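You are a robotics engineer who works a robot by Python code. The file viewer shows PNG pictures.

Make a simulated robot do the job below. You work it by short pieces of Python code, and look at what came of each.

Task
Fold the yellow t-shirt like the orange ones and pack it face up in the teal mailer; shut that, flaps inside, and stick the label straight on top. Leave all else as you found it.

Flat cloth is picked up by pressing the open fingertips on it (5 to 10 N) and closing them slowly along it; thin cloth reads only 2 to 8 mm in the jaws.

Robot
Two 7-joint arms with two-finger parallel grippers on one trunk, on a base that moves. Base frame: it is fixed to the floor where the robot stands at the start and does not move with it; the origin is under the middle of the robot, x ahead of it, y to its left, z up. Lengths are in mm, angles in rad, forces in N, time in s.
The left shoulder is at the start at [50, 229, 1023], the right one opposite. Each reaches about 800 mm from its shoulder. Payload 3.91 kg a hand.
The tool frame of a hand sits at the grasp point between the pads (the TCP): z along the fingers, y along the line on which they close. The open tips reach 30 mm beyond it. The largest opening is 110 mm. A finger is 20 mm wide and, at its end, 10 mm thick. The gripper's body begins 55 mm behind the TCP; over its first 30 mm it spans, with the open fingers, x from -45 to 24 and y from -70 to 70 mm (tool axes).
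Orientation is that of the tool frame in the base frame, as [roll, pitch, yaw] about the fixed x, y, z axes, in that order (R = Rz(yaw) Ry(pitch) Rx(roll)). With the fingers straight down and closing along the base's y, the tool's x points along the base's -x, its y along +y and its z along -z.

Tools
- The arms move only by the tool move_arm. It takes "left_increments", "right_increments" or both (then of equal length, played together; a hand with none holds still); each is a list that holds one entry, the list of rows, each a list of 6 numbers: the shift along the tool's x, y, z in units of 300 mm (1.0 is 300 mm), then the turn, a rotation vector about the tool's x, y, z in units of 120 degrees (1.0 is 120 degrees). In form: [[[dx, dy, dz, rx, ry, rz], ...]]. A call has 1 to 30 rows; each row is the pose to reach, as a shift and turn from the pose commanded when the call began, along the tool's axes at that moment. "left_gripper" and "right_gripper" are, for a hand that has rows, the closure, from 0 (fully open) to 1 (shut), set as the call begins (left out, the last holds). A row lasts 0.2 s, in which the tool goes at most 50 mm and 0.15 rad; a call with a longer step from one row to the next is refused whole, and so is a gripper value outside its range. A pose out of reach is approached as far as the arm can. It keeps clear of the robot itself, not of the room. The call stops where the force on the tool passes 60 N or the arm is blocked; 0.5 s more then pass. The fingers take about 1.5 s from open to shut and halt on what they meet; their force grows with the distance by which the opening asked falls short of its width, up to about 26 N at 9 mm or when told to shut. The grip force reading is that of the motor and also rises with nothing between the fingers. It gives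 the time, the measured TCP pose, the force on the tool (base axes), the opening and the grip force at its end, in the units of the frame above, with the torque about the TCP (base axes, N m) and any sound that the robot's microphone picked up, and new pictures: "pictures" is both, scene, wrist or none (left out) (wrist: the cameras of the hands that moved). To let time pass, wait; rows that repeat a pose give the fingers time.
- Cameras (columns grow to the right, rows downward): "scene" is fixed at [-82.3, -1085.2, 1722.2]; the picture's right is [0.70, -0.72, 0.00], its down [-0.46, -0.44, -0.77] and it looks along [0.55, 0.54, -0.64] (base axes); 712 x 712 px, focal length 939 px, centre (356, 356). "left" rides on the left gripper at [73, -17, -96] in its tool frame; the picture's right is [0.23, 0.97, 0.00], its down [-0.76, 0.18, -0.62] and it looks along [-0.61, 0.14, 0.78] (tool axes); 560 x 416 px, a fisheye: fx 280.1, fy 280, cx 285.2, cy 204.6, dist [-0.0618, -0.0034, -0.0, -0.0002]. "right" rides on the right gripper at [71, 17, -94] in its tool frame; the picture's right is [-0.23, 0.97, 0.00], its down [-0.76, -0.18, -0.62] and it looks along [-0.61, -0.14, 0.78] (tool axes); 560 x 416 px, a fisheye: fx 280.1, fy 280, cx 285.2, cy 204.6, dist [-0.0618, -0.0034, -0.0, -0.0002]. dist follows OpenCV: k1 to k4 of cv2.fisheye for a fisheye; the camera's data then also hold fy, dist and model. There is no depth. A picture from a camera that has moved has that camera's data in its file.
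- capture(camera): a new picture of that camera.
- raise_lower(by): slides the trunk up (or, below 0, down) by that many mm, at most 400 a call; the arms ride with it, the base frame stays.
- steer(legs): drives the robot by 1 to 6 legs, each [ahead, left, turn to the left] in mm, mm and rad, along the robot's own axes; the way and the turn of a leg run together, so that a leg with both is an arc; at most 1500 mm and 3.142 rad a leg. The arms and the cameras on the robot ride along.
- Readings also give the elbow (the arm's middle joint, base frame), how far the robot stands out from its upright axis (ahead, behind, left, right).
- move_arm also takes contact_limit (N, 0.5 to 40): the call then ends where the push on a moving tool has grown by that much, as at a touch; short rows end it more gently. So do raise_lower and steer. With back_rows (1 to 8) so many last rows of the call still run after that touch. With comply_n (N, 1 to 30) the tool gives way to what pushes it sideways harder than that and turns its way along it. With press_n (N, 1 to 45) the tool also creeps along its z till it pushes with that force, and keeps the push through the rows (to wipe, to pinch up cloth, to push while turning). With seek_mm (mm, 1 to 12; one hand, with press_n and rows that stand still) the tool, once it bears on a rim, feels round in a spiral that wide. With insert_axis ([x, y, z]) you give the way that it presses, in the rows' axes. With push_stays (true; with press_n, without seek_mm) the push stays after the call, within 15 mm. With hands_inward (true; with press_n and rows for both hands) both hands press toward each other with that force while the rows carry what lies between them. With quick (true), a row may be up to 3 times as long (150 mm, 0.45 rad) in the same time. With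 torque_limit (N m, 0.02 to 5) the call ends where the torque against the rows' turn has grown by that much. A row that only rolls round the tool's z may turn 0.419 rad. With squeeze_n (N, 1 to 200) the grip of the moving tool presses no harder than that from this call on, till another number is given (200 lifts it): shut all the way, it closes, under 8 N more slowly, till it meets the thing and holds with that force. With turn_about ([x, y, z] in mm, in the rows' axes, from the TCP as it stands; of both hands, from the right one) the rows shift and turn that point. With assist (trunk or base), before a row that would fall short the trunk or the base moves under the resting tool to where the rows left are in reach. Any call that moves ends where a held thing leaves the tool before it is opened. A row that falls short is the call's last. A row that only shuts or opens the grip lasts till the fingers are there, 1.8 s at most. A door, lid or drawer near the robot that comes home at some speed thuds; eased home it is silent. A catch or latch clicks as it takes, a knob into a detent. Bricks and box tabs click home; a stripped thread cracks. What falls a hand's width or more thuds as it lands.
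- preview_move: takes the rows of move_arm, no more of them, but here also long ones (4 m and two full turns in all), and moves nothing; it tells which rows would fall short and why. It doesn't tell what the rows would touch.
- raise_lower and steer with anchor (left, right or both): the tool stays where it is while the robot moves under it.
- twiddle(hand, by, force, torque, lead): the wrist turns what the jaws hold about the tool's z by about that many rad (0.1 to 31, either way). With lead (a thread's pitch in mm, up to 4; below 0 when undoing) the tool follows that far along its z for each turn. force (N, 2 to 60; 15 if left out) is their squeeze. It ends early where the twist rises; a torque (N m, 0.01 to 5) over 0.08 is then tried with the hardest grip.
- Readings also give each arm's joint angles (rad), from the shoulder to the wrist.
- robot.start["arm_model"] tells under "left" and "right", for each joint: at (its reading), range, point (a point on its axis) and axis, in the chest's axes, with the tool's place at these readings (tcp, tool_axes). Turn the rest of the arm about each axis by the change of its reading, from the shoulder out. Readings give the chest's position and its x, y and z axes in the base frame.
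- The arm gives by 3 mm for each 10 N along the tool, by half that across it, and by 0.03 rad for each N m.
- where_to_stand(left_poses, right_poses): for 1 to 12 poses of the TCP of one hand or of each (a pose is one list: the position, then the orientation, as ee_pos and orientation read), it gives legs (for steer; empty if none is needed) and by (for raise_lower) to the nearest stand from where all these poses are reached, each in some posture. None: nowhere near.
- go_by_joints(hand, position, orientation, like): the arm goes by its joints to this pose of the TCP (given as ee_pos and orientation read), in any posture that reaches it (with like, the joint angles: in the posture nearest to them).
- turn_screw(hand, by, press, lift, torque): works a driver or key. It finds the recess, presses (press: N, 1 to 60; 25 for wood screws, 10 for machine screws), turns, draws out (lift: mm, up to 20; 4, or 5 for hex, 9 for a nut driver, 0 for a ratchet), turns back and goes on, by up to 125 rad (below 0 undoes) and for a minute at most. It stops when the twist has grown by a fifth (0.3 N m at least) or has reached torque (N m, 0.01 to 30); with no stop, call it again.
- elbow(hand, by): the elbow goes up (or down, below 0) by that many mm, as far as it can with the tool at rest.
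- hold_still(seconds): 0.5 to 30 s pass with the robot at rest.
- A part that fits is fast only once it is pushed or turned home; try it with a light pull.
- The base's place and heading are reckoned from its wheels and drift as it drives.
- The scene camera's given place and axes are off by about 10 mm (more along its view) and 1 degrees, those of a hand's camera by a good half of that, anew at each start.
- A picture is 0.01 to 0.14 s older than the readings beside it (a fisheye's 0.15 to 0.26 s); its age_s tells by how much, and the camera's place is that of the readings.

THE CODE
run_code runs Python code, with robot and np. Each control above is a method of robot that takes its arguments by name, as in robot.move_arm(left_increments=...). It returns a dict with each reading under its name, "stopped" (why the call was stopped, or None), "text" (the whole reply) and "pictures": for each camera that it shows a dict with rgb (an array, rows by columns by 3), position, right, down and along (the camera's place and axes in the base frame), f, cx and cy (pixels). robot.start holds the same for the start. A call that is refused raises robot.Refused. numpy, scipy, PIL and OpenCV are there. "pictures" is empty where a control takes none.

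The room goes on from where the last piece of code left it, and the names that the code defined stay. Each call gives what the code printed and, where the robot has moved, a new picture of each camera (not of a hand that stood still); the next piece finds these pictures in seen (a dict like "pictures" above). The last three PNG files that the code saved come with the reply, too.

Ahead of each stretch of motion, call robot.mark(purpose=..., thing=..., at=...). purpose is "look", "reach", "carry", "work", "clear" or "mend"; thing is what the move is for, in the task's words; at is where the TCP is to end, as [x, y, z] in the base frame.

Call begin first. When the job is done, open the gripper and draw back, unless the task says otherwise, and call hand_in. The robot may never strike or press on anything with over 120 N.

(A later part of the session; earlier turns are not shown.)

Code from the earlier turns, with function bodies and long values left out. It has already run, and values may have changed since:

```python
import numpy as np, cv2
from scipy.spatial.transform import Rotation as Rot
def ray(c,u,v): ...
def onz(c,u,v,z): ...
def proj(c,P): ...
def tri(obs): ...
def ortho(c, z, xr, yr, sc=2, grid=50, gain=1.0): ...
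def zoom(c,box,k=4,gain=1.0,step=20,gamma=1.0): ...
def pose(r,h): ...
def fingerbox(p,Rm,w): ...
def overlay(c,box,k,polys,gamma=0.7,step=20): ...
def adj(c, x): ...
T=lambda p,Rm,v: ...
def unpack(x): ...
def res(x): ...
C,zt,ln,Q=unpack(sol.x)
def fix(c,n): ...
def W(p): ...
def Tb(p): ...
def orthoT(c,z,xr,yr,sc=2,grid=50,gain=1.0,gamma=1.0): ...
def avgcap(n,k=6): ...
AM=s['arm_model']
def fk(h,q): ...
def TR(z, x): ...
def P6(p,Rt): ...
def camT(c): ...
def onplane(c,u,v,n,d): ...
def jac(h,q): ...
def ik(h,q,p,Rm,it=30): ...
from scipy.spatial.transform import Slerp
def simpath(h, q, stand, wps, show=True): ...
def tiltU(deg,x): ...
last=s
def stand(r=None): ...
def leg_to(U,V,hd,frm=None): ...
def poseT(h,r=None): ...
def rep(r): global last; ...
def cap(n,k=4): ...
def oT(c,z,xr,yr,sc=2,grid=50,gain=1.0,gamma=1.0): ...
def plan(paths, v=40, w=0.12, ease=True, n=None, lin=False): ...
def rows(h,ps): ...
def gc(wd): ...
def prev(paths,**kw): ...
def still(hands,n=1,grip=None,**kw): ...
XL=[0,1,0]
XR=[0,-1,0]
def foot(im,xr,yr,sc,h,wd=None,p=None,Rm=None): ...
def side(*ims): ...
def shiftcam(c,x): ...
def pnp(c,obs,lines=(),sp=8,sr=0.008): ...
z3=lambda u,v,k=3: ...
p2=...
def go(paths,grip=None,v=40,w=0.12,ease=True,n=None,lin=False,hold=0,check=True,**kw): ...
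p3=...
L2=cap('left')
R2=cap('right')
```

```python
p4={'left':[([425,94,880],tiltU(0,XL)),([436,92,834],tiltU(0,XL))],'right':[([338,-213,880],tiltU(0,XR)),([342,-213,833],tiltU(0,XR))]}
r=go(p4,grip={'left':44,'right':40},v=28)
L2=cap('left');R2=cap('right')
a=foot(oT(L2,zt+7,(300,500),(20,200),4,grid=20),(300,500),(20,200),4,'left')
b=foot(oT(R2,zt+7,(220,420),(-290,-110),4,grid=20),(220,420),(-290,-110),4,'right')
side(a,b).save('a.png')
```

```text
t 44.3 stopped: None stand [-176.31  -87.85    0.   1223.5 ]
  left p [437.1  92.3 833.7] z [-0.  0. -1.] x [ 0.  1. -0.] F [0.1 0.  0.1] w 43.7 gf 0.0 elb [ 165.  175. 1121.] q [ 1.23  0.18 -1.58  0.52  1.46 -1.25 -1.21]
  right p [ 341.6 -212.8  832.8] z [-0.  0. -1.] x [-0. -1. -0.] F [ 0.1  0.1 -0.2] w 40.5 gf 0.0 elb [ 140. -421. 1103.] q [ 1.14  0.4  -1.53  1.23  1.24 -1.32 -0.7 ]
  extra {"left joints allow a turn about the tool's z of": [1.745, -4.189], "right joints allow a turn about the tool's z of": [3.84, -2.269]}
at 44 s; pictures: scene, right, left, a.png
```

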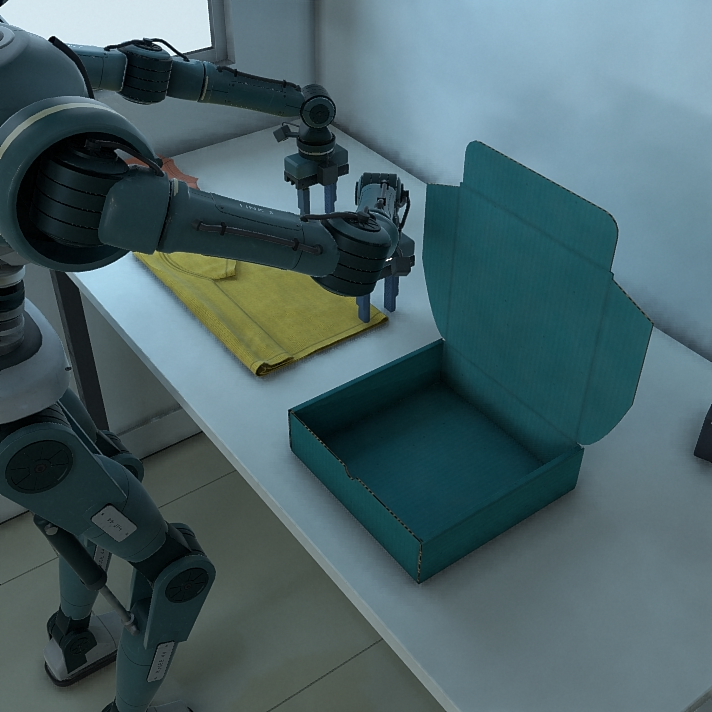

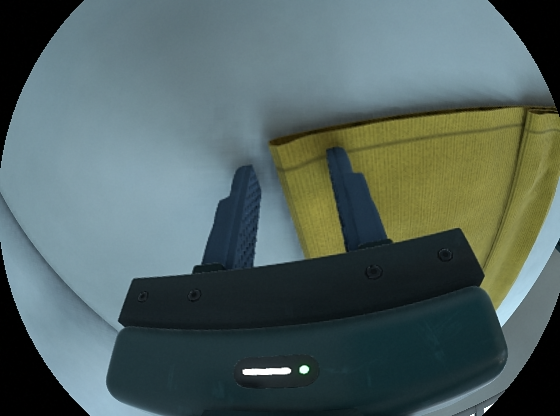

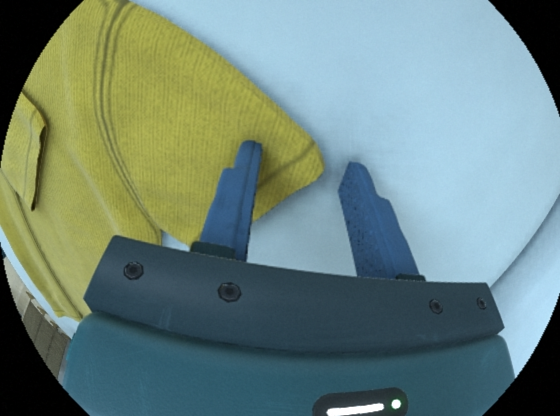

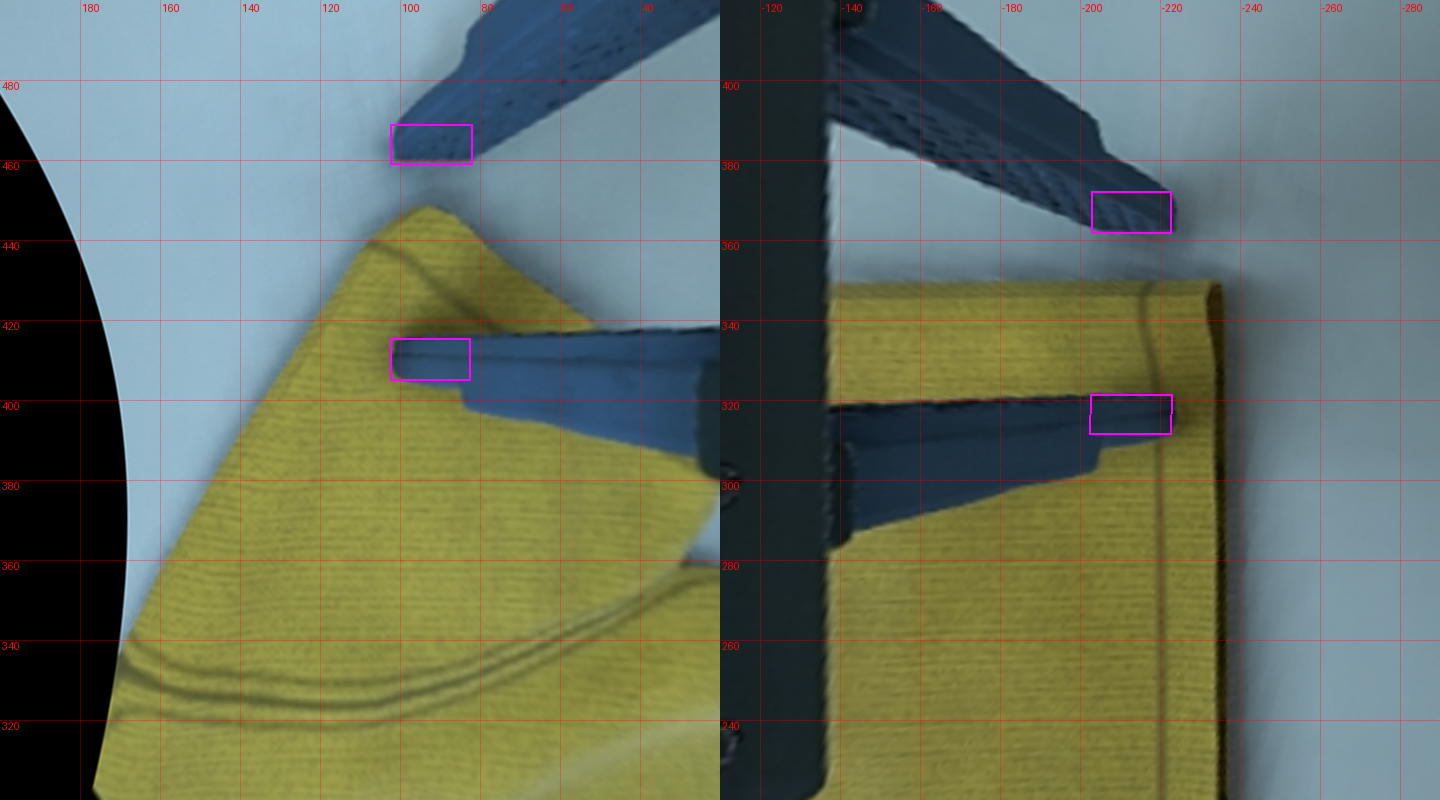

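```python
r=still(['left','right'],n=5,press_n=7)
r=still(['left','right'],n=4,grip={'left':0,'right':0},press_n=7)
L2=cap('left');R2=cap('right')
side(zoom(L2,(150,40,450,280),3,step=0),zoom(R2,(150,40,450,280),3,step=0,gamma=.8)).save('a.png')
S2=cap('scene'); oT(S2,zt+8,(50,520),(-300,260),2,gain=1.2).save('b.png')
```

```text
t 45.4 stopped: None stand [-176.31  -87.85    0.   1223.7 ]
  left p [437.2  92.7 829.5] z [-0.  0. -1.] x [0. 1. 0.] F [0.3 0.3 7.6] w 43.7 gf 0.1 elb [ 165.  166. 1118.] q [ 1.22  0.15 -1.57  0.47  1.46 -1.24 -1.24]
  right p [ 341.8 -213.1  828.6] z [-0.01  0.   -1.  ] x [-0.01 -1.   -0.  ] F [-0.3 -0.6  7.6] w 40.5 gf 0.1 elb [ 141. -418. 1101.] q [ 1.14  0.39 -1.53  1.21  1.24 -1.32 -0.71]
  extra {'left_mean force': [0.16, -0.02, 3.48], 'right_mean force': [-0.22, -0.09, 3.79], "left joints allow a turn about the tool's z of": [1.745, -4.189], "right joints allow a turn about the tool's z of": [3.84, -2.269]}
t 47.0 stopped: None stand [-176.31  -87.85    0.   1223.6 ]
  left p [437.1  92.  829.8] z [ 0.01  0.   -1.  ] x [0. 1. 0.] F [-1.7  0.2  7.4] w 2.5 gf 26.3 elb [ 165.  171. 1118.] q [ 1.22  0.17 -1.57  0.5   1.45 -1.24 -1.22]
  right p [ 341.4 -212.4  828.3] z [ 0. -0. -1.] x [-0.01 -1.    0.  ] F [-1.4  0.   7.2] w 3.1 gf 26.1 elb [ 141. -419. 1101.] q [ 1.14  0.39 -1.54  1.22  1.23 -1.32 -0.7 ]
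  extra {'left_mean force': [-1.56, 0.4, 7.3], 'right_mean force': [-1.39, 0.37, 7.12], "left joints allow a turn about the tool's z of": [1.745, -4.189], "right joints allow a turn about the tool's z of": [3.84, -2.269]}
at 47 s; pictures: scene, right, left, a.png, b.png
```

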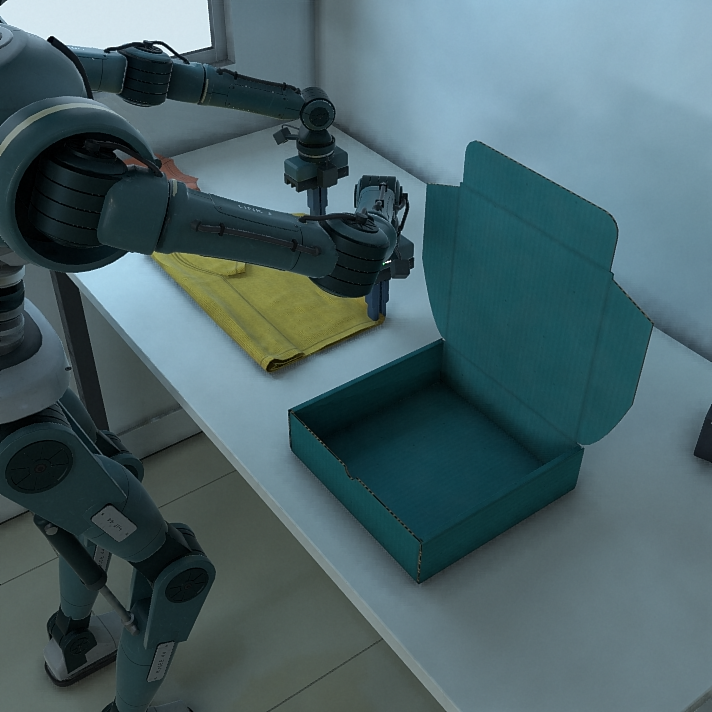

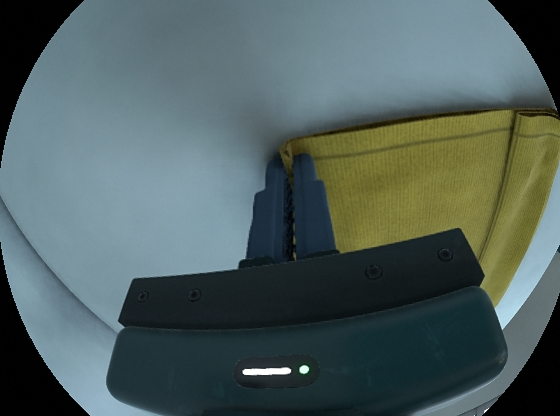

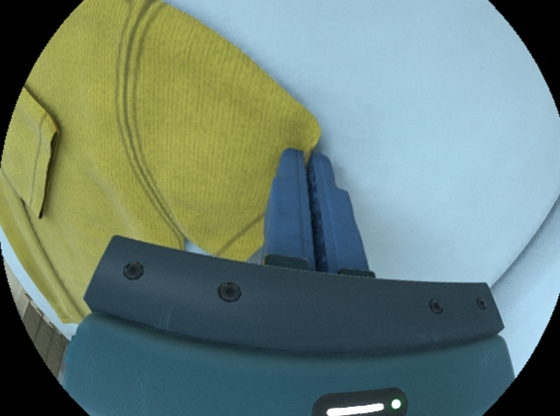

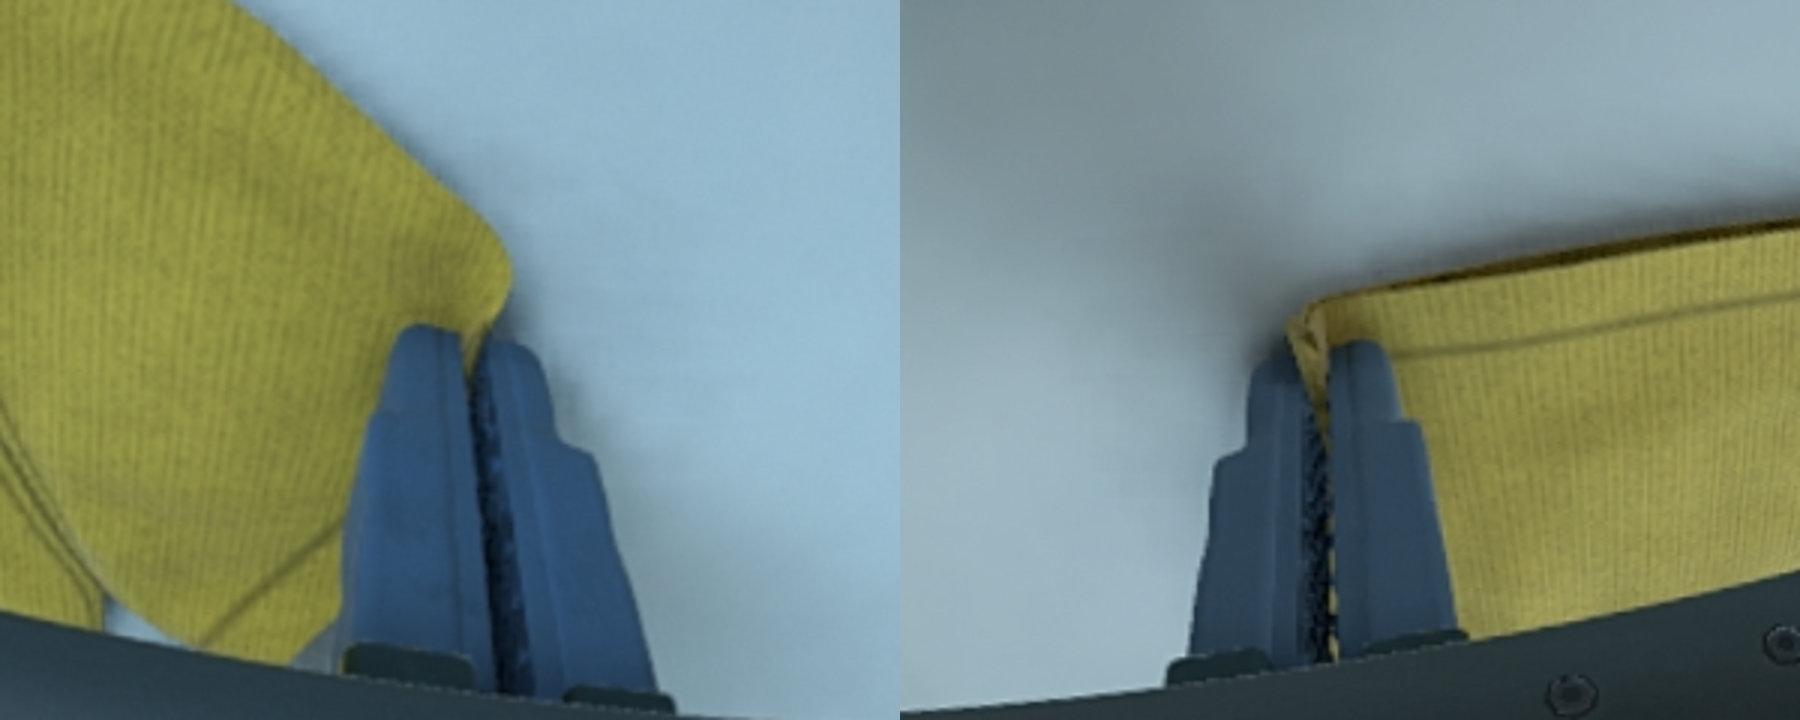

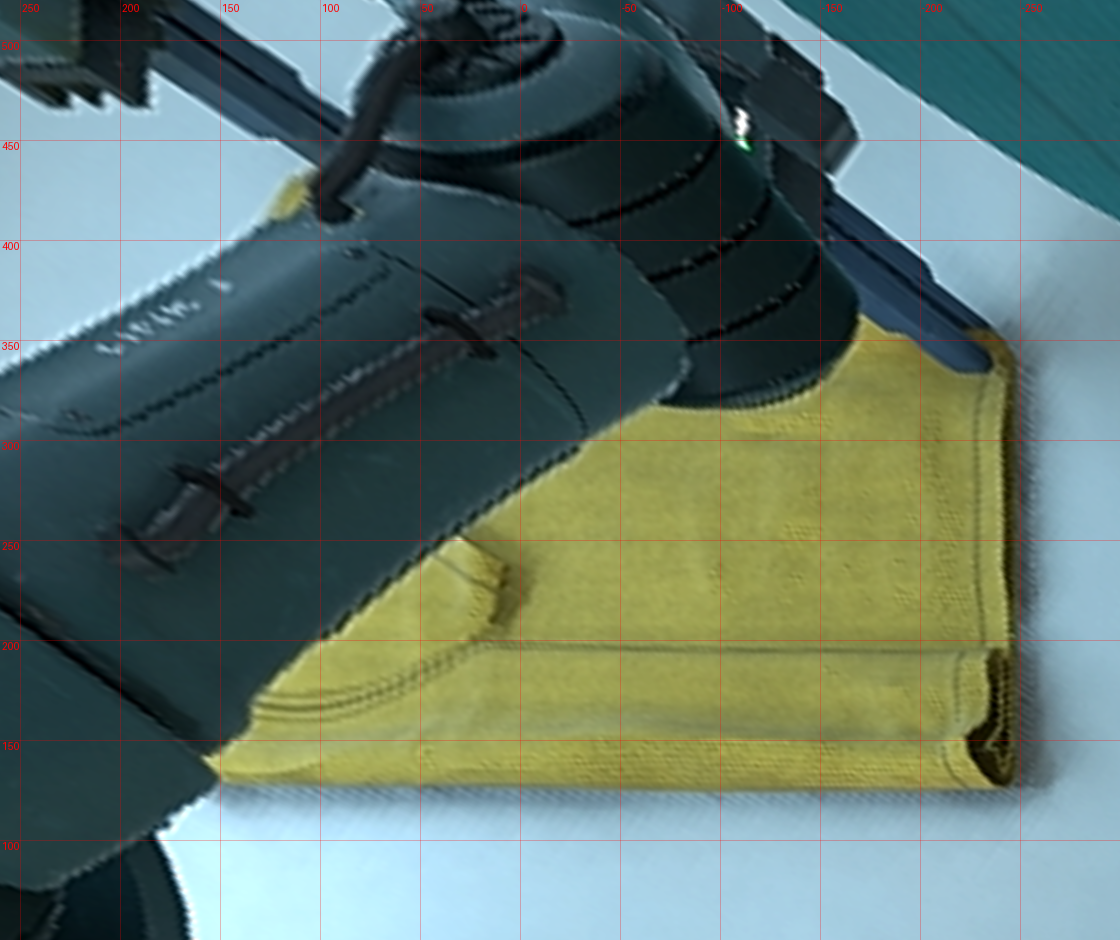

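```python
robot.mark(purpose='work',thing='yellow t-shirt',at=list(W([159,92,854])))
def arc(Uc,a,b,z0,dz,V,X,tf,ths):
    out=[]
    for th in ths:
        t=np.radians(th); tl=tf*np.clip((th-50)/130,0,1); Rm=tiltU(tl,X)
        out.append((np.array([Uc+a*np.cos(t),V,z0+b*np.sin(t)+dz*th/180])-30*Rm[:,2],Rm))
    return out
ths=[15,40,65,90,115,140,160,180]
p5={'left':arc(307,130,92,800,30,93,XL,40,ths),'right':arc(301,40,36,799,24,-213,XR,48,ths)}
r=go(p5,v=17,w=.07)
L2=cap('left');R2=cap('right')
side(zoom(L2,(100,0,560,280),2,step=0),zoom(R2,(100,0,560,280),2,step=0,gamma=.8)).save('a.png')
S2=cap('scene'); oT(S2,zt+8,(50,520),(-300,260),2,gain=1.2).save('b.png')
```

```text
t 52.4 stopped: None stand [-176.31  -87.85    0.   1223.2 ]
  left p [157.9  92.8 850.7] z [ 0.64  0.   -0.77] x [0. 1. 0.] F [0.1 0.  0.1] w 2.5 gf 25.3 elb [  32.  376. 1097.] q [ 0.93  0.92 -1.91  2.31 -0.04 -1.37  0.2 ]
  right p [ 239.  -213.7  840.2] z [ 0.74  0.   -0.67] x [-0. -1. -0.] F [ 0.   0.3 -0.5] w 3.1 gf 26.2 elb [  68. -498. 1061.] q [ 0.89  0.68 -1.77  2.03 -0.07 -1.35  0.17]
  extra {"left joints allow a turn about the tool's z of": [3.665, -4.363], "right joints allow a turn about the tool's z of": [4.014, -3.84]}
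at 53 s; pictures: scene, right, left, a.png, b.png
```

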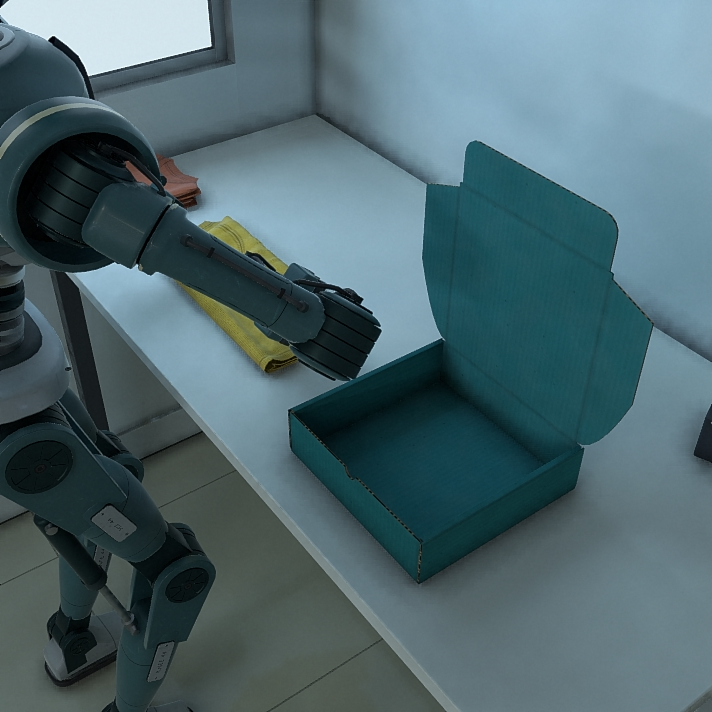

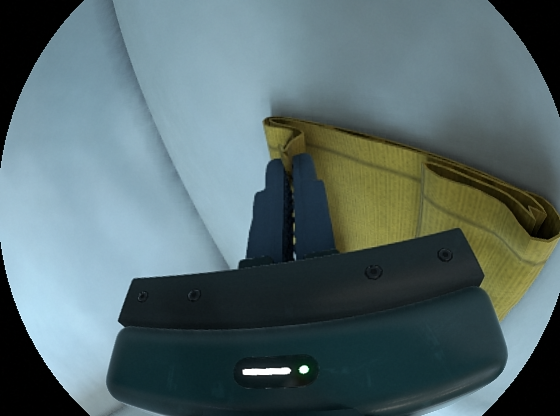

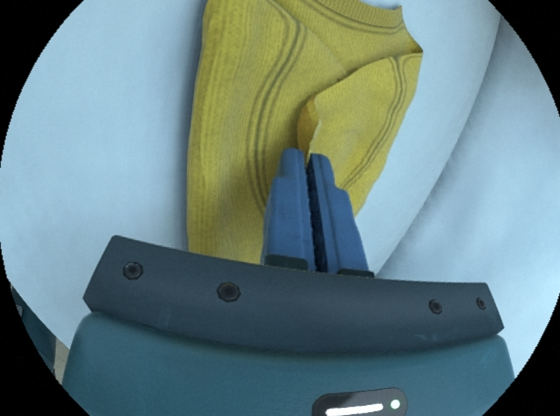

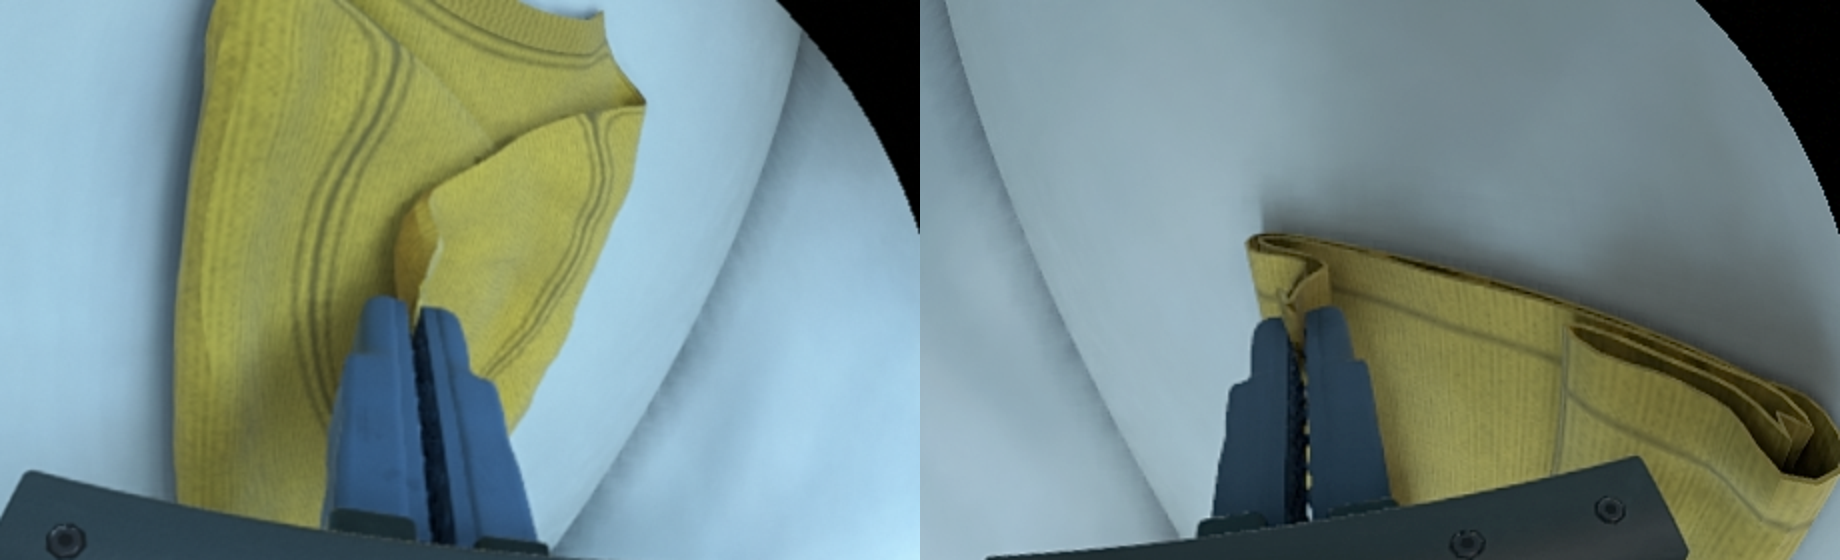

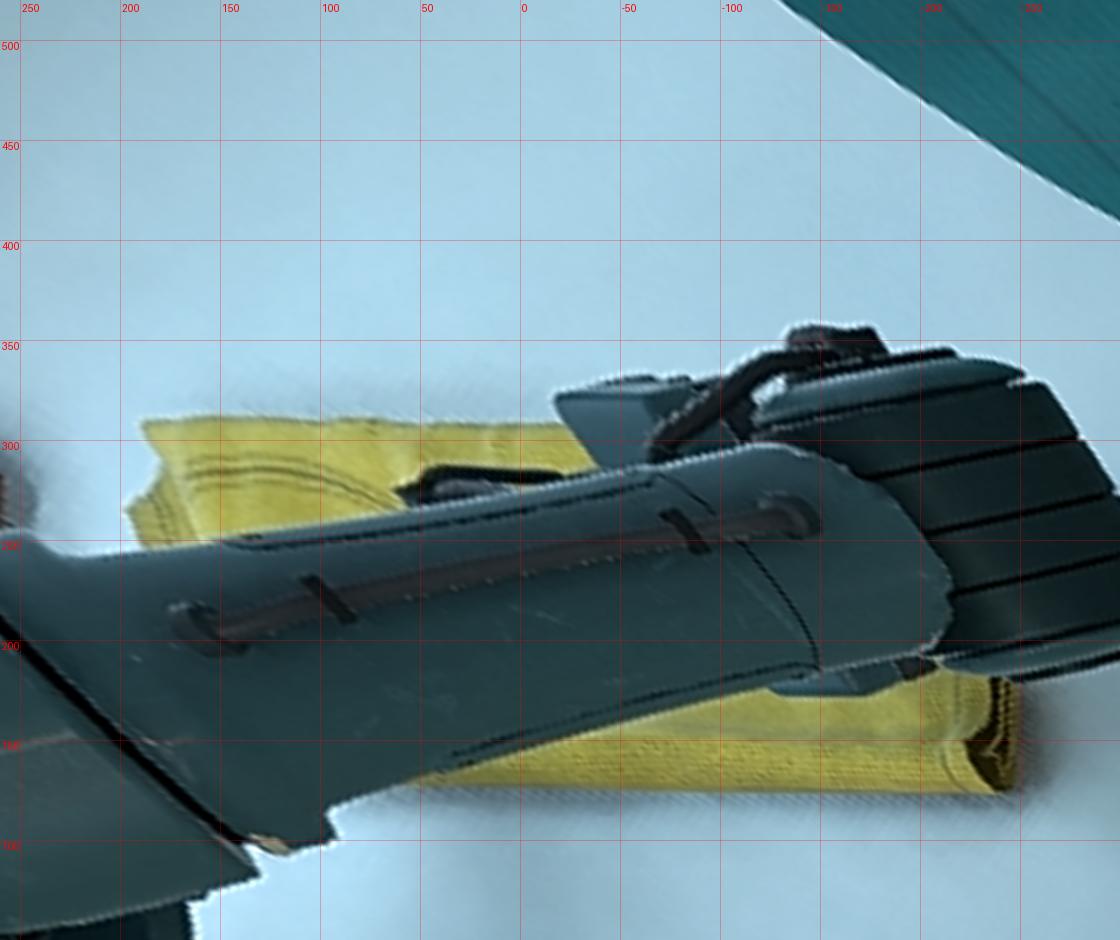

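```python
a=oT(L2,zt+10,(90,350),(20,230),4,grid=20)
b=oT(R2,zt+10,(90,350),(-270,-110),4,grid=20,gain=1.3)
side(a,b).save('a.png')
```

```text
at 53 s; pictures: a.png
```

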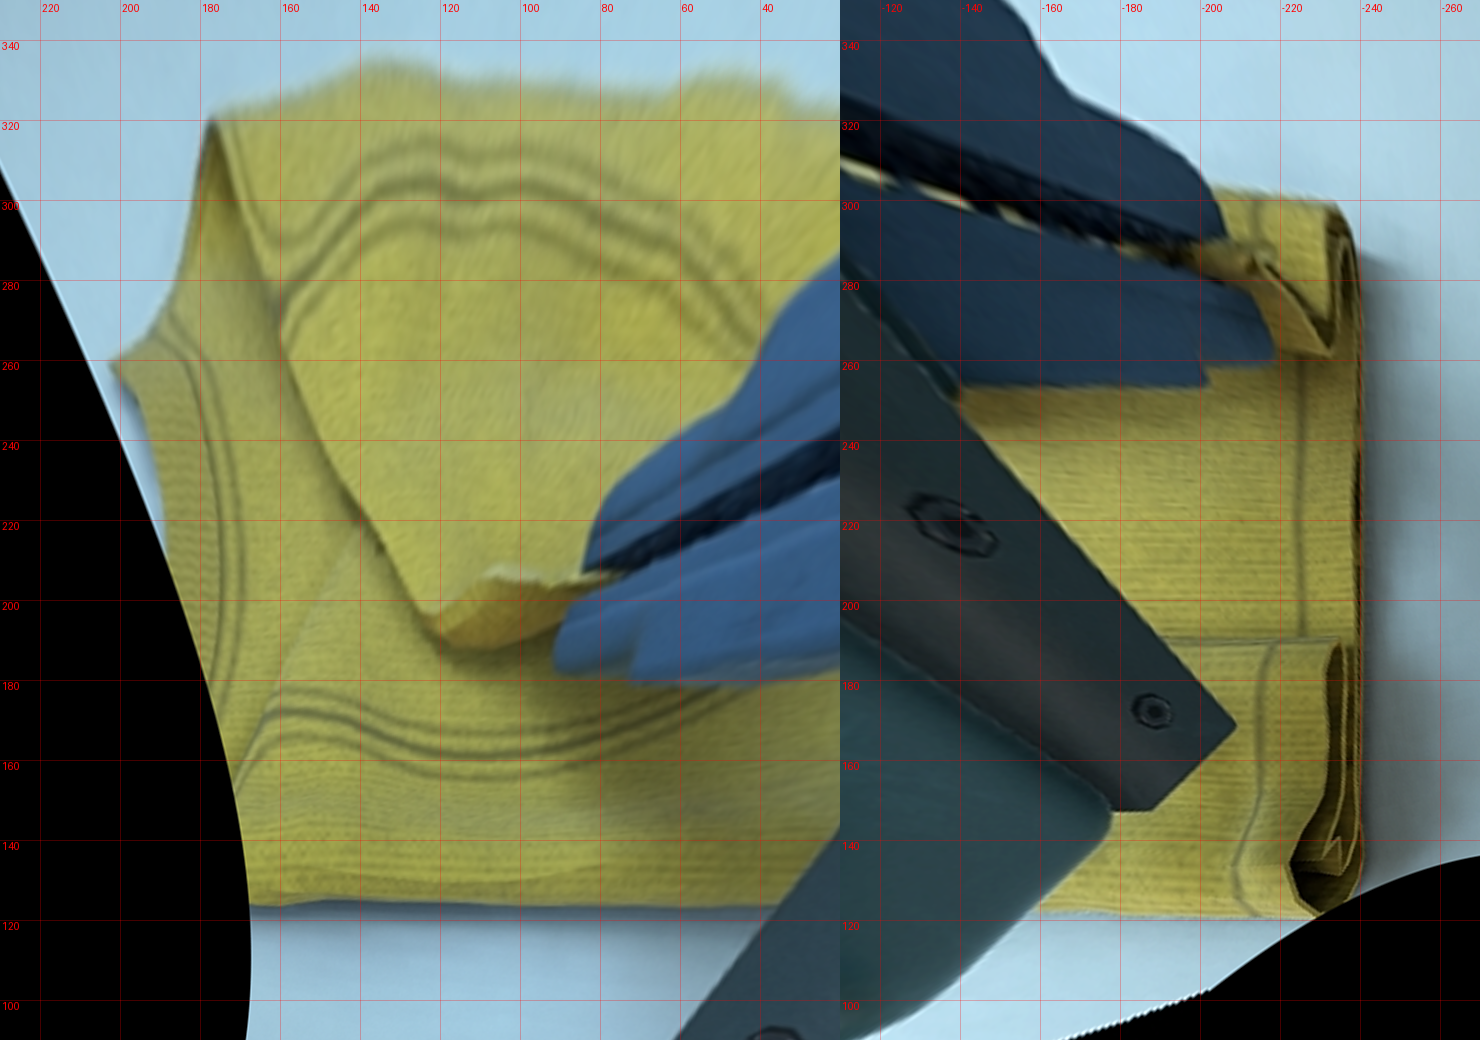

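```python
r=go({'left':[([146,93,849],tiltU(42,XL))],'right':[([233,-213,839],tiltU(50,XR))]},v=6,ease=False)
robot.mark(purpose='clear',thing='yellow t-shirt',at=list(W([120,93,866])))
r=go({'left':[([140,93,852],tiltU(42,XL)),([122,93,868],tiltU(34,XL))],'right':[([227,-213,842],tiltU(50,XR)),([203,-213,862],tiltU(42,XR))]},grip={'left':24,'right':22},v=7)
L2=cap('left');R2=cap('right')
side(zoom(L2,(100,0,560,280),2,step=0),zoom(R2,(100,0,560,280),2,step=0,gamma=.8)).save('a.png')
```

```text
t 53.5 stopped: None stand [-176.31  -87.85    0.   1223.2 ]
  left p [145.8  93.3 848.9] z [ 0.67 -0.   -0.74] x [-0.01  1.   -0.01] F [ 0.5 -0.   0.1] w 2.5 gf 26.0 elb [  25.  376. 1090.] q [ 0.88  0.93 -1.93  2.33 -0.14 -1.4   0.25]
  right p [ 233.4 -213.6  839.3] z [ 0.77  0.01 -0.64] x [ 0.01 -1.   -0.  ] F [-0.   0.2 -0.5] w 3.1 gf 25.8 elb [  64. -499. 1057.] q [ 0.87  0.69 -1.78  2.04 -0.14 -1.36  0.19]
  extra {"left joints allow a turn about the tool's z of": [3.665, -4.363], "right joints allow a turn about the tool's z of": [4.014, -3.84]}
t 55.4 stopped: None stand [-176.31  -87.85    0.   1222.9 ]
  left p [121.8  92.5 867.8] z [ 0.56  0.   -0.83] x [-0.  1.  0.] F [ 0.2  0.  -0.1] w 24.6 gf 0.1 elb [  28.  382. 1104.] q [ 0.95  0.96 -1.92  2.44  0.06 -1.45  0.19]
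  right p [ 202.6 -212.8  861.7] z [ 0.67 -0.01 -0.74] x [-0.01 -1.    0.  ] F [-0.1  0.4 -0.3] w 22.1 gf 0.0 elb [  67. -505. 1068.] q [ 0.91  0.71 -1.76  2.18  0.05 -1.46  0.14]
  extra {"left joints allow a turn about the tool's z of": [3.665, -4.363], "right joints allow a turn about the tool's z of": [4.014, -3.84]}
at 55 s; pictures: scene, right, left, a.png
```

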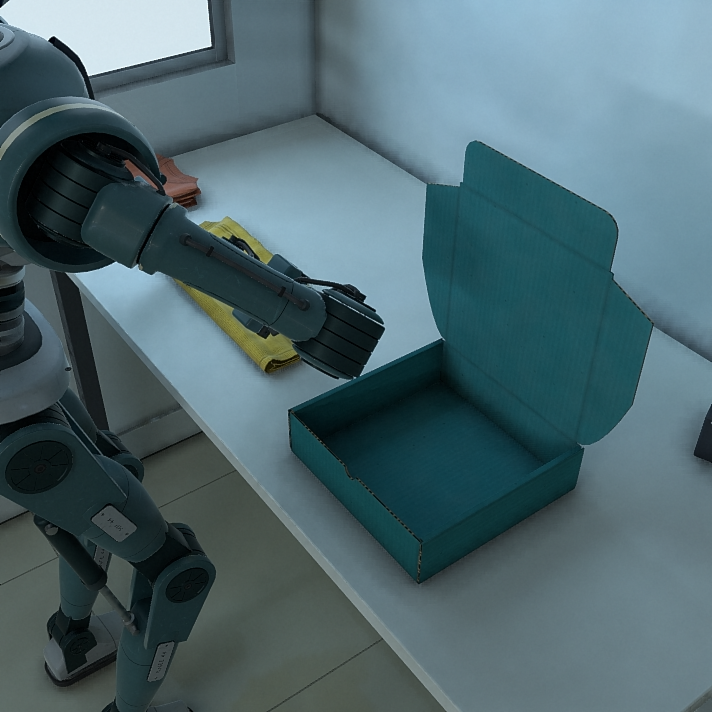

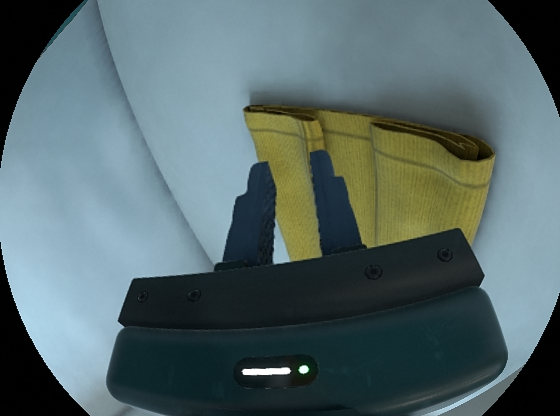

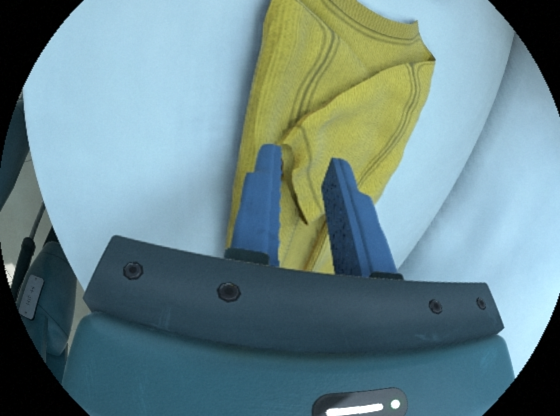

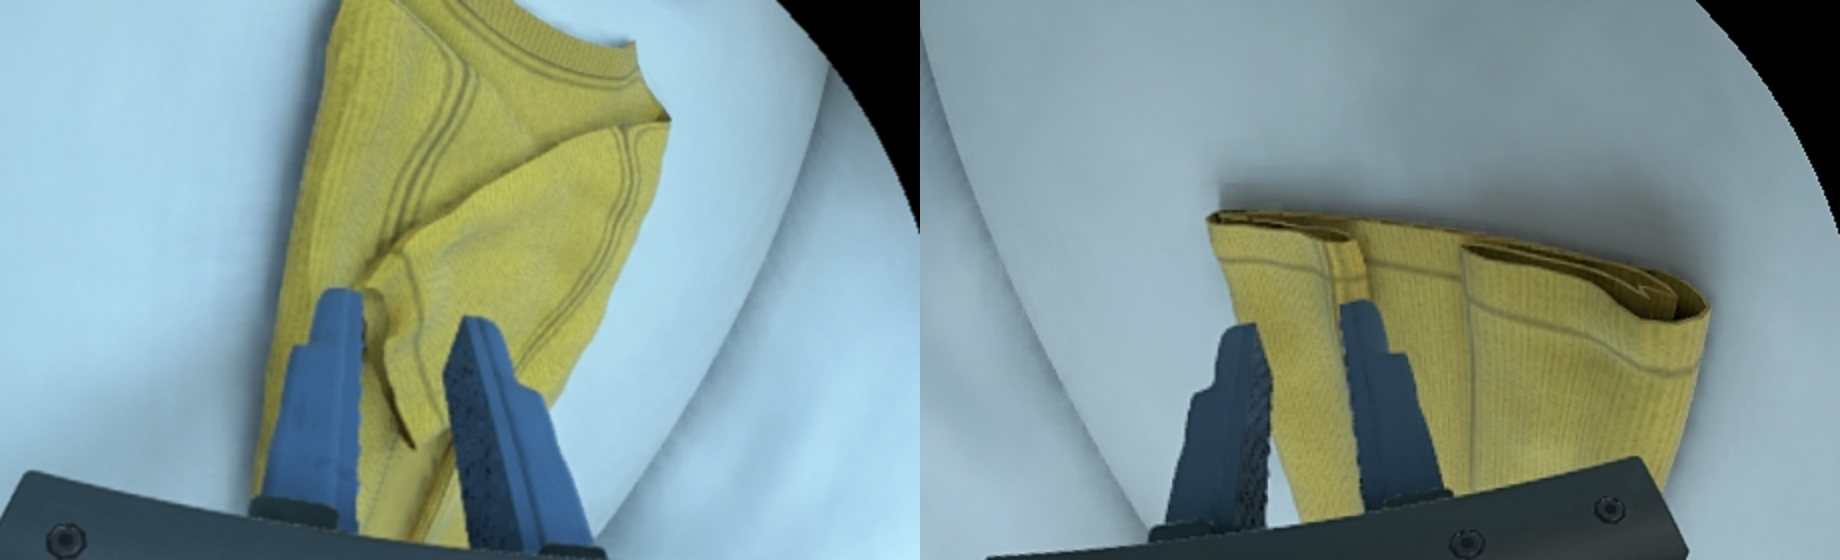

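```python
def tiltV(deg,x): a=np.radians(deg); return TR([0,np.sin(a),-np.cos(a)],x)
def segd(a,b,c,d):
    t=np.linspace(0,1,9)[:,None]; A=a+(b-a)*t; B=c+(d-c)*t
    return np.min(np.linalg.norm(A[:,None]-B[None],axis=2))
def caps(PT,p,Rm):
    return [(PT[1],PT[3],50),(PT[3],PT[5],42),(PT[5],p-70*Rm[:,2],40),(p+Rm@[-10,-45,-75],p+Rm@[-10,45,-75],36),(p+Rm@[75,0,-100],p+Rm@[75,0,-100],28)]
def evalstand(st,paths,q0,show=False):
    out={};worst=0;mg=9
    Rb=Rot.from_euler('z',st[2]).as_matrix(); c=np.array([st[0],st[1],st[3]])
    for h,wp in paths.items():
        q=np.array(q0[h]); p0,R0,_,_=jac(h,q); out[h]=[]; rg=np.array(AM[h]['range'])
        for p,Rm in wp:
            p1=Rb.T@(np.array(p,float)-c); R1=Rb.T@Rm; sl=Slerp([0,1],Rot.from_matrix([R0,R1]))
            for a in (.25,.5,.75,1): q,e,P=ik(h,q,p0+(p1-p0)*a,sl(a).as_matrix(),8)
            p0,R0=p1,R1; worst=max(worst,e); mg=min(mg,np.min(np.minimum(q-rg[:,0],rg[:,1]-q)))
            out[h].append(caps(P@Rb.T+c,np.array(p,float),Rm))
            if show: print(h[0],np.round(p),'e',round(e,1),np.round(q,2),'elb',np.round(out[h][-1][0][1]))
    cl=[min(segd(a[0],a[1],b[0],b[1])-a[2]-b[2] for a in A[:2] for b in B) if len(paths)>1 else 0 for A,B in zip(out.get('left',[]),out.get('right',[]))]
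    cl2=[min(segd(a[0],a[1],b[0],b[1])-a[2]-b[2] for a in A for b in B[:2]) for A,B in zip(out.get('left',[]),out.get('right',[]))]
    body=min(segd(a[0],a[1],c,c-[0,0,450])-a[2] for h in out for A in out[h] for a in A[1:])
    vmax=max(max(a[0][1],a[1][1])+a[2] for h in out for A in out[h] for a in A)
    return dict(err=round(worst,1),mg=round(mg,2),arms=round(min(cl+cl2)) if cl else None,body=round(body),vmax=round(vmax))
XF=[1,0,0];XN=[-1,0,0]
def hf(U,X): return [([U,-215,930],tiltV(0,X)),([U,-225,829],tiltV(0,X)),([U,-20,990],tiltV(-12,X)),([U,190,862],tiltV(-38,X)),([U,215,885],tiltV(-30,X)),([U,0,900],tiltV(0,X)),([U,-10,835],tiltV(0,X)),([U,0,1090],tiltV(0,X))]
pp={'left':hf(279,XF),'right':hf(145,XN)}
q0={h:last[h+'_joint angles'] for h in pp}
for hd in(0,-20,-35,-50):
  for U in(-200,-260):
    for V in(-90,0,80,150):
        print(hd,U,V,evalstand((U,V,np.radians(hd),1222),pp,q0))
```

```text
0 -200 -90 {'err': np.float64(315.5), 'mg': np.float64(0.0), 'arms': 23, 'body': 243, 'vmax': 431}
0 -200 0 {'err': np.float64(245.2), 'mg': np.float64(0.0), 'arms': 8, 'body': 240, 'vmax': 510}
0 -200 80 {'err': np.float64(237.4), 'mg': np.float64(0.0), 'arms': 15, 'body': 254, 'vmax': 557}
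0 -200 150 {'err': np.float64(313.0), 'mg': np.float64(0.0), 'arms': 19, 'body': 260, 'vmax': 588}
0 -260 -90 {'err': np.float64(318.5), 'mg': np.float64(0.0), 'arms': 7, 'body': 252, 'vmax': 389}
0 -260 0 {'err': np.float64(355.4), 'mg': np.float64(0.0), 'arms': -31, 'body': 259, 'vmax': 327}
0 -260 80 {'err': np.float64(255.8), 'mg': np.float64(0.0), 'arms': -21, 'body': 261, 'vmax': 519}
0 -260 150 {'err': np.float64(391.9), 'mg': np.float64(0.0), 'arms': 45, 'body': 276, 'vmax': 429}
-20 -200 -90 {'err': np.float64(474.4), 'mg': np.float64(0.0), 'arms': 29, 'body': 194, 'vmax': 443}
-20 -200 0 {'err': np.float64(350.3), 'mg': np.float64(0.0), 'arms': 42, 'body': 210, 'vmax': 520}
-20 -200 80 {'err': np.float64(228.3), 'mg': np.float64(0.0), 'arms': 36, 'body': 225, 'vmax': 575}
-20 -200 150 {'err': np.float64(362.3), 'mg': np.float64(0.0), 'arms': 1, 'body': 240, 'vmax': 398}
-20 -260 -90 {'err': np.float64(502.0), 'mg': np.float64(0.0), 'arms': 25, 'body': 209, 'vmax': 400}
-20 -260 0 {'err': np.float64(372.2), 'mg': np.float64(0.0), 'arms': 21, 'body': 223, 'vmax': 497}
-20 -260 80 {'err': np.float64(418.1), 'mg': np.float64(0.0), 'arms': -70, 'body': 236, 'vmax': 328}
-20 -260 150 {'err': np.float64(193.9), 'mg': np.float64(0.0), 'arms': 17, 'body': 241, 'vmax': 584}
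-35 -200 -90 {'err': np.float64(515.1), 'mg': np.float64(0.0), 'arms': 35, 'body': -2, 'vmax': 389}
-35 -200 0 {'err': np.float64(408.6), 'mg': np.float64(0.0), 'arms': 45, 'body': 101, 'vmax': 504}
-35 -200 80 {'err': np.float64(306.8), 'mg': np.float64(0.0), 'arms': 45, 'body': 162, 'vmax': 555}
-35 -200 150 {'err': np.float64(436.5), 'mg': np.float64(0.0), 'arms': -75, 'body': 194, 'vmax': 359}
-35 -260 -90 {'err': np.float64(572.1), 'mg': np.float64(0.0), 'arms': 33, 'body': 107, 'vmax': 380}
-35 -260 0 {'err': np.float64(467.7), 'mg': np.float64(0.0), 'arms': 43, 'body': 171, 'vmax': 489}
-35 -260 80 {'err': np.float64(505.2), 'mg': np.float64(0.0), 'arms': -48, 'body': 196, 'vmax': 327}
-35 -260 150 {'err': np.float64(289.8), 'mg': np.float64(0.0), 'arms': 23, 'body': 214, 'vmax': 577}
-50 -200 -90 {'err': np.float64(504.3), 'mg': np.float64(0.0), 'arms': -11, 'body': 63, 'vmax': 361}
-50 -200 0 {'err': np.float64(420.7), 'mg': np.float64(0.0), 'arms': 50, 'body': -6, 'vmax': 453}
-50 -200 80 {'err': np.float64(346.9), 'mg': np.float64(0.0), 'arms': 49, 'body': -13, 'vmax': 526}
-50 -200 150 {'err': np.float64(279.3), 'mg': np.float64(0.0), 'arms': 47, 'body': 72, 'vmax': 561}
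-50 -260 -90 {'err': np.float64(545.2), 'mg': np.float64(0.0), 'arms': 21, 'body': 2, 'vmax': 352}
-50 -260 0 {'err': np.float64(496.2), 'mg': np.float64(0.0), 'arms': 50, 'body': -29, 'vmax': 442}
-50 -260 80 {'err': np.float64(425.3), 'mg': np.float64(0.0), 'arms': 47, 'body': 61, 'vmax': 511}
-50 -260 150 {'err': np.float64(655.0), 'mg': np.float64(0.0), 'arms': 44, 'body': 178, 'vmax': 550}
at 55 s; pictures: none, as the robot has not moved
```

```python
print(evalstand((-230,60,np.radians(-40),1222),pp,q0,True))
```

```text
l [ 279 -215  930] e 0.1 [ 1.47  0.33 -1.76  1.12  1.58 -1.34 -1.65] elb [ 236.   74. 1190.]
l [ 279 -225  829] e 0.0 [ 1.29  0.19 -1.79  0.83  1.54 -1.18 -1.76] elb [ 207.   44. 1133.]
l [279 -20 990] e 0.1 [ 1.6   1.13 -1.76  1.95  1.53 -1.21 -1.62] elb [ 246.  315. 1223.]
l [279 190 862] e 0.0 [ 1.6   1.77 -2.33  1.85  2.24 -0.53 -3.  ] elb [ 117.  468. 1207.]
l [279 215 885] e 0.0 [ 1.17  1.81 -1.87  1.92  2.04 -0.59 -2.77] elb [ 110.  472. 1238.]
l [279   0 900] e 0.1 [ 1.23  1.02 -1.57  1.83  1.32 -1.34 -1.61] elb [ 248.  290. 1163.]
l [279 -10 835] e 0.0 [ 1.13  0.93 -1.62  1.69  1.25 -1.21 -1.62] elb [ 247.  268. 1136.]
l [ 279    0 1090] e 0.0 [ 1.57  1.06 -1.38  1.9   1.63 -1.75 -1.59] elb [ 252.  294. 1226.]
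r [ 145 -215  930] e 0.2 [ 1.02  0.06 -1.14  1.36  0.94 -1.79  0.42] elb [-132. -320. 1068.]
r [ 145 -225  829] e 0.0 [ 0.91  0.04 -1.22  1.17  0.85 -1.56  0.31] elb [-145. -303. 1036.]
r [145 -20 990] e 5.9 [ 1.21 -0.4  -1.4   1.28  1.02 -1.93  0.88] elb [ -50. -208. 1126.]
r [145 190 862] e 382.9 [ 0.4  -0.4  -1.57  0.61 -0.05 -2.01  0.79] elb [-166. -111.  967.]
r [145 215 885] e 383.0 [ 0.43 -0.4  -1.59  0.71  0.11 -2.01  0.83] elb [-160. -115.  970.]
r [145   0 900] e 0.1 [ 1.04 -0.35 -1.48  1.22  1.   -1.64  0.83] elb [ -70. -210. 1079.]
r [145 -10 835] e 0.0 [ 0.95 -0.34 -1.56  1.11  0.95 -1.51  0.76] elb [ -82. -204. 1056.]
r [ 145    0 1090] e 0.2 [ 1.42 -0.4  -1.24  1.3   1.32 -1.91  0.94] elb [ -39. -219. 1186.]
{'err': np.float64(383.0), 'mg': np.float64(0.0), 'arms': 46, 'body': 136, 'vmax': 522}
at 55 s; pictures: none, as the robot has not moved
```

```python
def tilt2(tv,tu,x): return TR([np.tan(np.radians(tu)),np.tan(np.radians(tv)),-1],x)
def hf(U,X,tu=0,te=0): return [([U,-215,930],tilt2(0,tu,X)),([U,-225,829],tilt2(0,tu,X)),([U,-20,980],tilt2(0,tu,X)),([U,185,862],tilt2(te,tu,X)),([U,215,875],tilt2(te,tu,X)),([U,0,900],tilt2(0,tu,X)),([U,-10,835],tilt2(0,tu,X)),([U,0,1090],tilt2(0,tu,X))]
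import itertools,time
t0=time.time(); res_=[]
for nm,pp,hds,Vs in(('Lfar',{'left':hf(279,XF),'right':hf(145,XN,15)},(0,-15,-30,-45),(-40,20,80)),('Rfar',{'left':hf(145,XN,15),'right':hf(279,XF)},(0,15,30,45),(-180,-120,-60))):
  for hd,U,V in itertools.product(hds,(-180,-230),Vs):
    e=evalstand((U,V,np.radians(hd),1222),pp,q0)
    if e['err']<60: print(nm,hd,U,V,e)
print(time.time()-t0)
```

```text
Rfar 15 -180 -60 {'err': np.float64(43.7), 'mg': np.float64(0.0), 'arms': 79, 'body': 190, 'vmax': 438}
Rfar 30 -180 -120 {'err': np.float64(44.1), 'mg': np.float64(0.0), 'arms': 81, 'body': 160, 'vmax': 356}
Rfar 45 -180 -180 {'err': np.float64(52.3), 'mg': np.float64(0.0), 'arms': 92, 'body': 140, 'vmax': 296}
3.306821584701538
at 55 s; pictures: none, as the robot has not moved
```

```python
print(evalstand((-180,40,np.radians(-15),1222),{'left':hf(279,XF),'right':hf(145,XN,15)},q0,True))
print(evalstand((-180,-90,np.radians(22),1222),{'left':hf(145,XN,15),'right':hf(279,XF)},q0,True))
```

```text
l [ 279 -215  930] e 0.1 [ 1.4  -0.33 -1.68  0.66  1.51 -1.41 -1.88] elb [ 170.   61. 1170.]
l [ 279 -225  829] e 72.7 [ 1.16 -0.4  -1.58  0.25  1.28 -1.28 -2.08] elb [ 137.   48. 1110.]
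l [279 -20 980] e 0.0 [ 1.37  0.41 -1.48  1.64  1.39 -1.59 -1.66] elb [ 232.  277. 1166.]
l [279 185 862] e 0.0 [ 1.14  0.99 -1.59  1.87  1.22 -1.28 -1.95] elb [ 156.  444. 1143.]
l [279 215 875] e 0.1 [ 1.15  1.08 -1.58  1.9   1.25 -1.28 -2.01] elb [ 140.  465. 1156.]
l [279   0 900] e 0.0 [ 1.23  0.46 -1.54  1.62  1.26 -1.46 -1.71] elb [ 220.  292. 1128.]
l [279 -10 835] e 0.0 [ 1.14  0.39 -1.6   1.47  1.18 -1.35 -1.74] elb [ 211.  274. 1098.]
l [ 279    0 1090] e 0.0 [ 1.53  0.46 -1.34  1.69  1.56 -1.79 -1.65] elb [ 235.  290. 1216.]
r [ 145 -215  930] e 0.0 [ 0.79  0.84 -1.1   2.22  0.87 -1.58  0.93] elb [ -91. -447. 1073.]
r [ 145 -225  829] e 0.0 [ 0.63  0.83 -1.21  2.03  0.67 -1.33  0.88] elb [-114. -438. 1046.]
r [145 -20 980] e 0.2 [ 0.88  0.15 -1.21  2.09  0.75 -2.    1.29] elb [  37. -284. 1031.]
r [145 185 862] e 5.3 [ 0.69 -0.4  -1.49  1.32  0.41 -1.68  1.31] elb [  17. -105. 1009.]
r [145 215 875] e 64.2 [ 0.81 -0.4  -1.57  1.22  0.55 -1.64  1.4 ] elb [  39. -111. 1030.]
r [145   0 900] e 0.0 [ 0.87  0.17 -1.44  1.96  0.65 -1.76  1.34] elb [  30. -287. 1025.]
r [145 -10 835] e 0.0 [ 0.79  0.22 -1.52  1.86  0.55 -1.59  1.31] elb [   9. -297. 1007.]
r [ 145    0 1090] e 0.2 [ 1.31  0.07 -1.2   2.05  1.21 -2.01  1.54] elb [ 100. -274. 1150.]
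{'err': np.float64(72.7), 'mg': np.float64(0.0), 'arms': 81, 'body': 188, 'vmax': 515}
l [ 145 -215  930] e 35.7 [ 0.96 -0.4  -1.57  1.43  0.72 -1.72  1.41] elb [  44.   97. 1063.]
l [ 145 -225  829] e 38.8 [ 0.64 -0.4  -1.57  1.21  0.39 -1.56  1.24] elb [-14.  74. 999.]
l [145 -20 980] e 0.1 [ 0.86  0.06 -1.2   2.02  0.7  -2.    1.15] elb [   3.  230. 1024.]
l [145 185 862] e 0.0 [ 0.44  0.57 -0.82  2.    0.59 -1.61  0.54] elb [-160.  331.  984.]
l [145 215 875] e 0.1 [ 0.45  0.63 -0.77  2.    0.66 -1.6   0.5 ] elb [-167.  347.  996.]
l [145   0 900] e 0.0 [ 0.53  0.1  -1.1   1.96  0.36 -1.89  0.86] elb [-73. 215. 958.]
l [145 -10 835] e 0.0 [ 0.45  0.12 -1.16  1.83  0.27 -1.7   0.84] elb [-95. 210. 946.]
l [ 145    0 1090] e 0.2 [ 1.27  0.1  -1.15  2.06  1.18 -2.01  1.36] elb [  53.  265. 1138.]
r [ 279 -215  930] e 0.0 [ 1.58  1.15 -1.94  2.06  1.4  -1.25 -1.83] elb [ 189. -485. 1216.]
r [ 279 -225  829] e 0.0 [ 1.38  1.06 -2.03  1.89  1.24 -1.02 -1.81] elb [ 201. -466. 1181.]
r [279 -20 980] e 0.1 [ 1.61  0.55 -1.79  1.74  1.57 -1.37 -1.56] elb [ 261. -314. 1229.]
r [279 185 862] e 0.0 [ 1.3  -0.27 -1.8   0.58  1.56 -1.27 -1.87] elb [ 175.  -83. 1141.]
r [279 215 875] e 31.0 [ 1.26 -0.4  -1.58  0.28  1.37 -1.34 -2.01] elb [ 145.  -55. 1137.]
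r [279   0 900] e 0.0 [ 1.3   0.47 -1.62  1.61  1.32 -1.41 -1.59] elb [ 253. -295. 1144.]
r [279 -10 835] e 0.0 [ 1.2   0.46 -1.68  1.52  1.24 -1.29 -1.63] elb [ 244. -295. 1115.]
r [ 279    0 1090] e 0.0 [ 1.6   0.49 -1.43  1.68  1.62 -1.72 -1.56] elb [ 262. -297. 1234.]
{'err': np.float64(38.8), 'mg': np.float64(0.0), 'arms': 86, 'body': 175, 'vmax': 397}
at 55 s; pictures: none, as the robot has not moved
```

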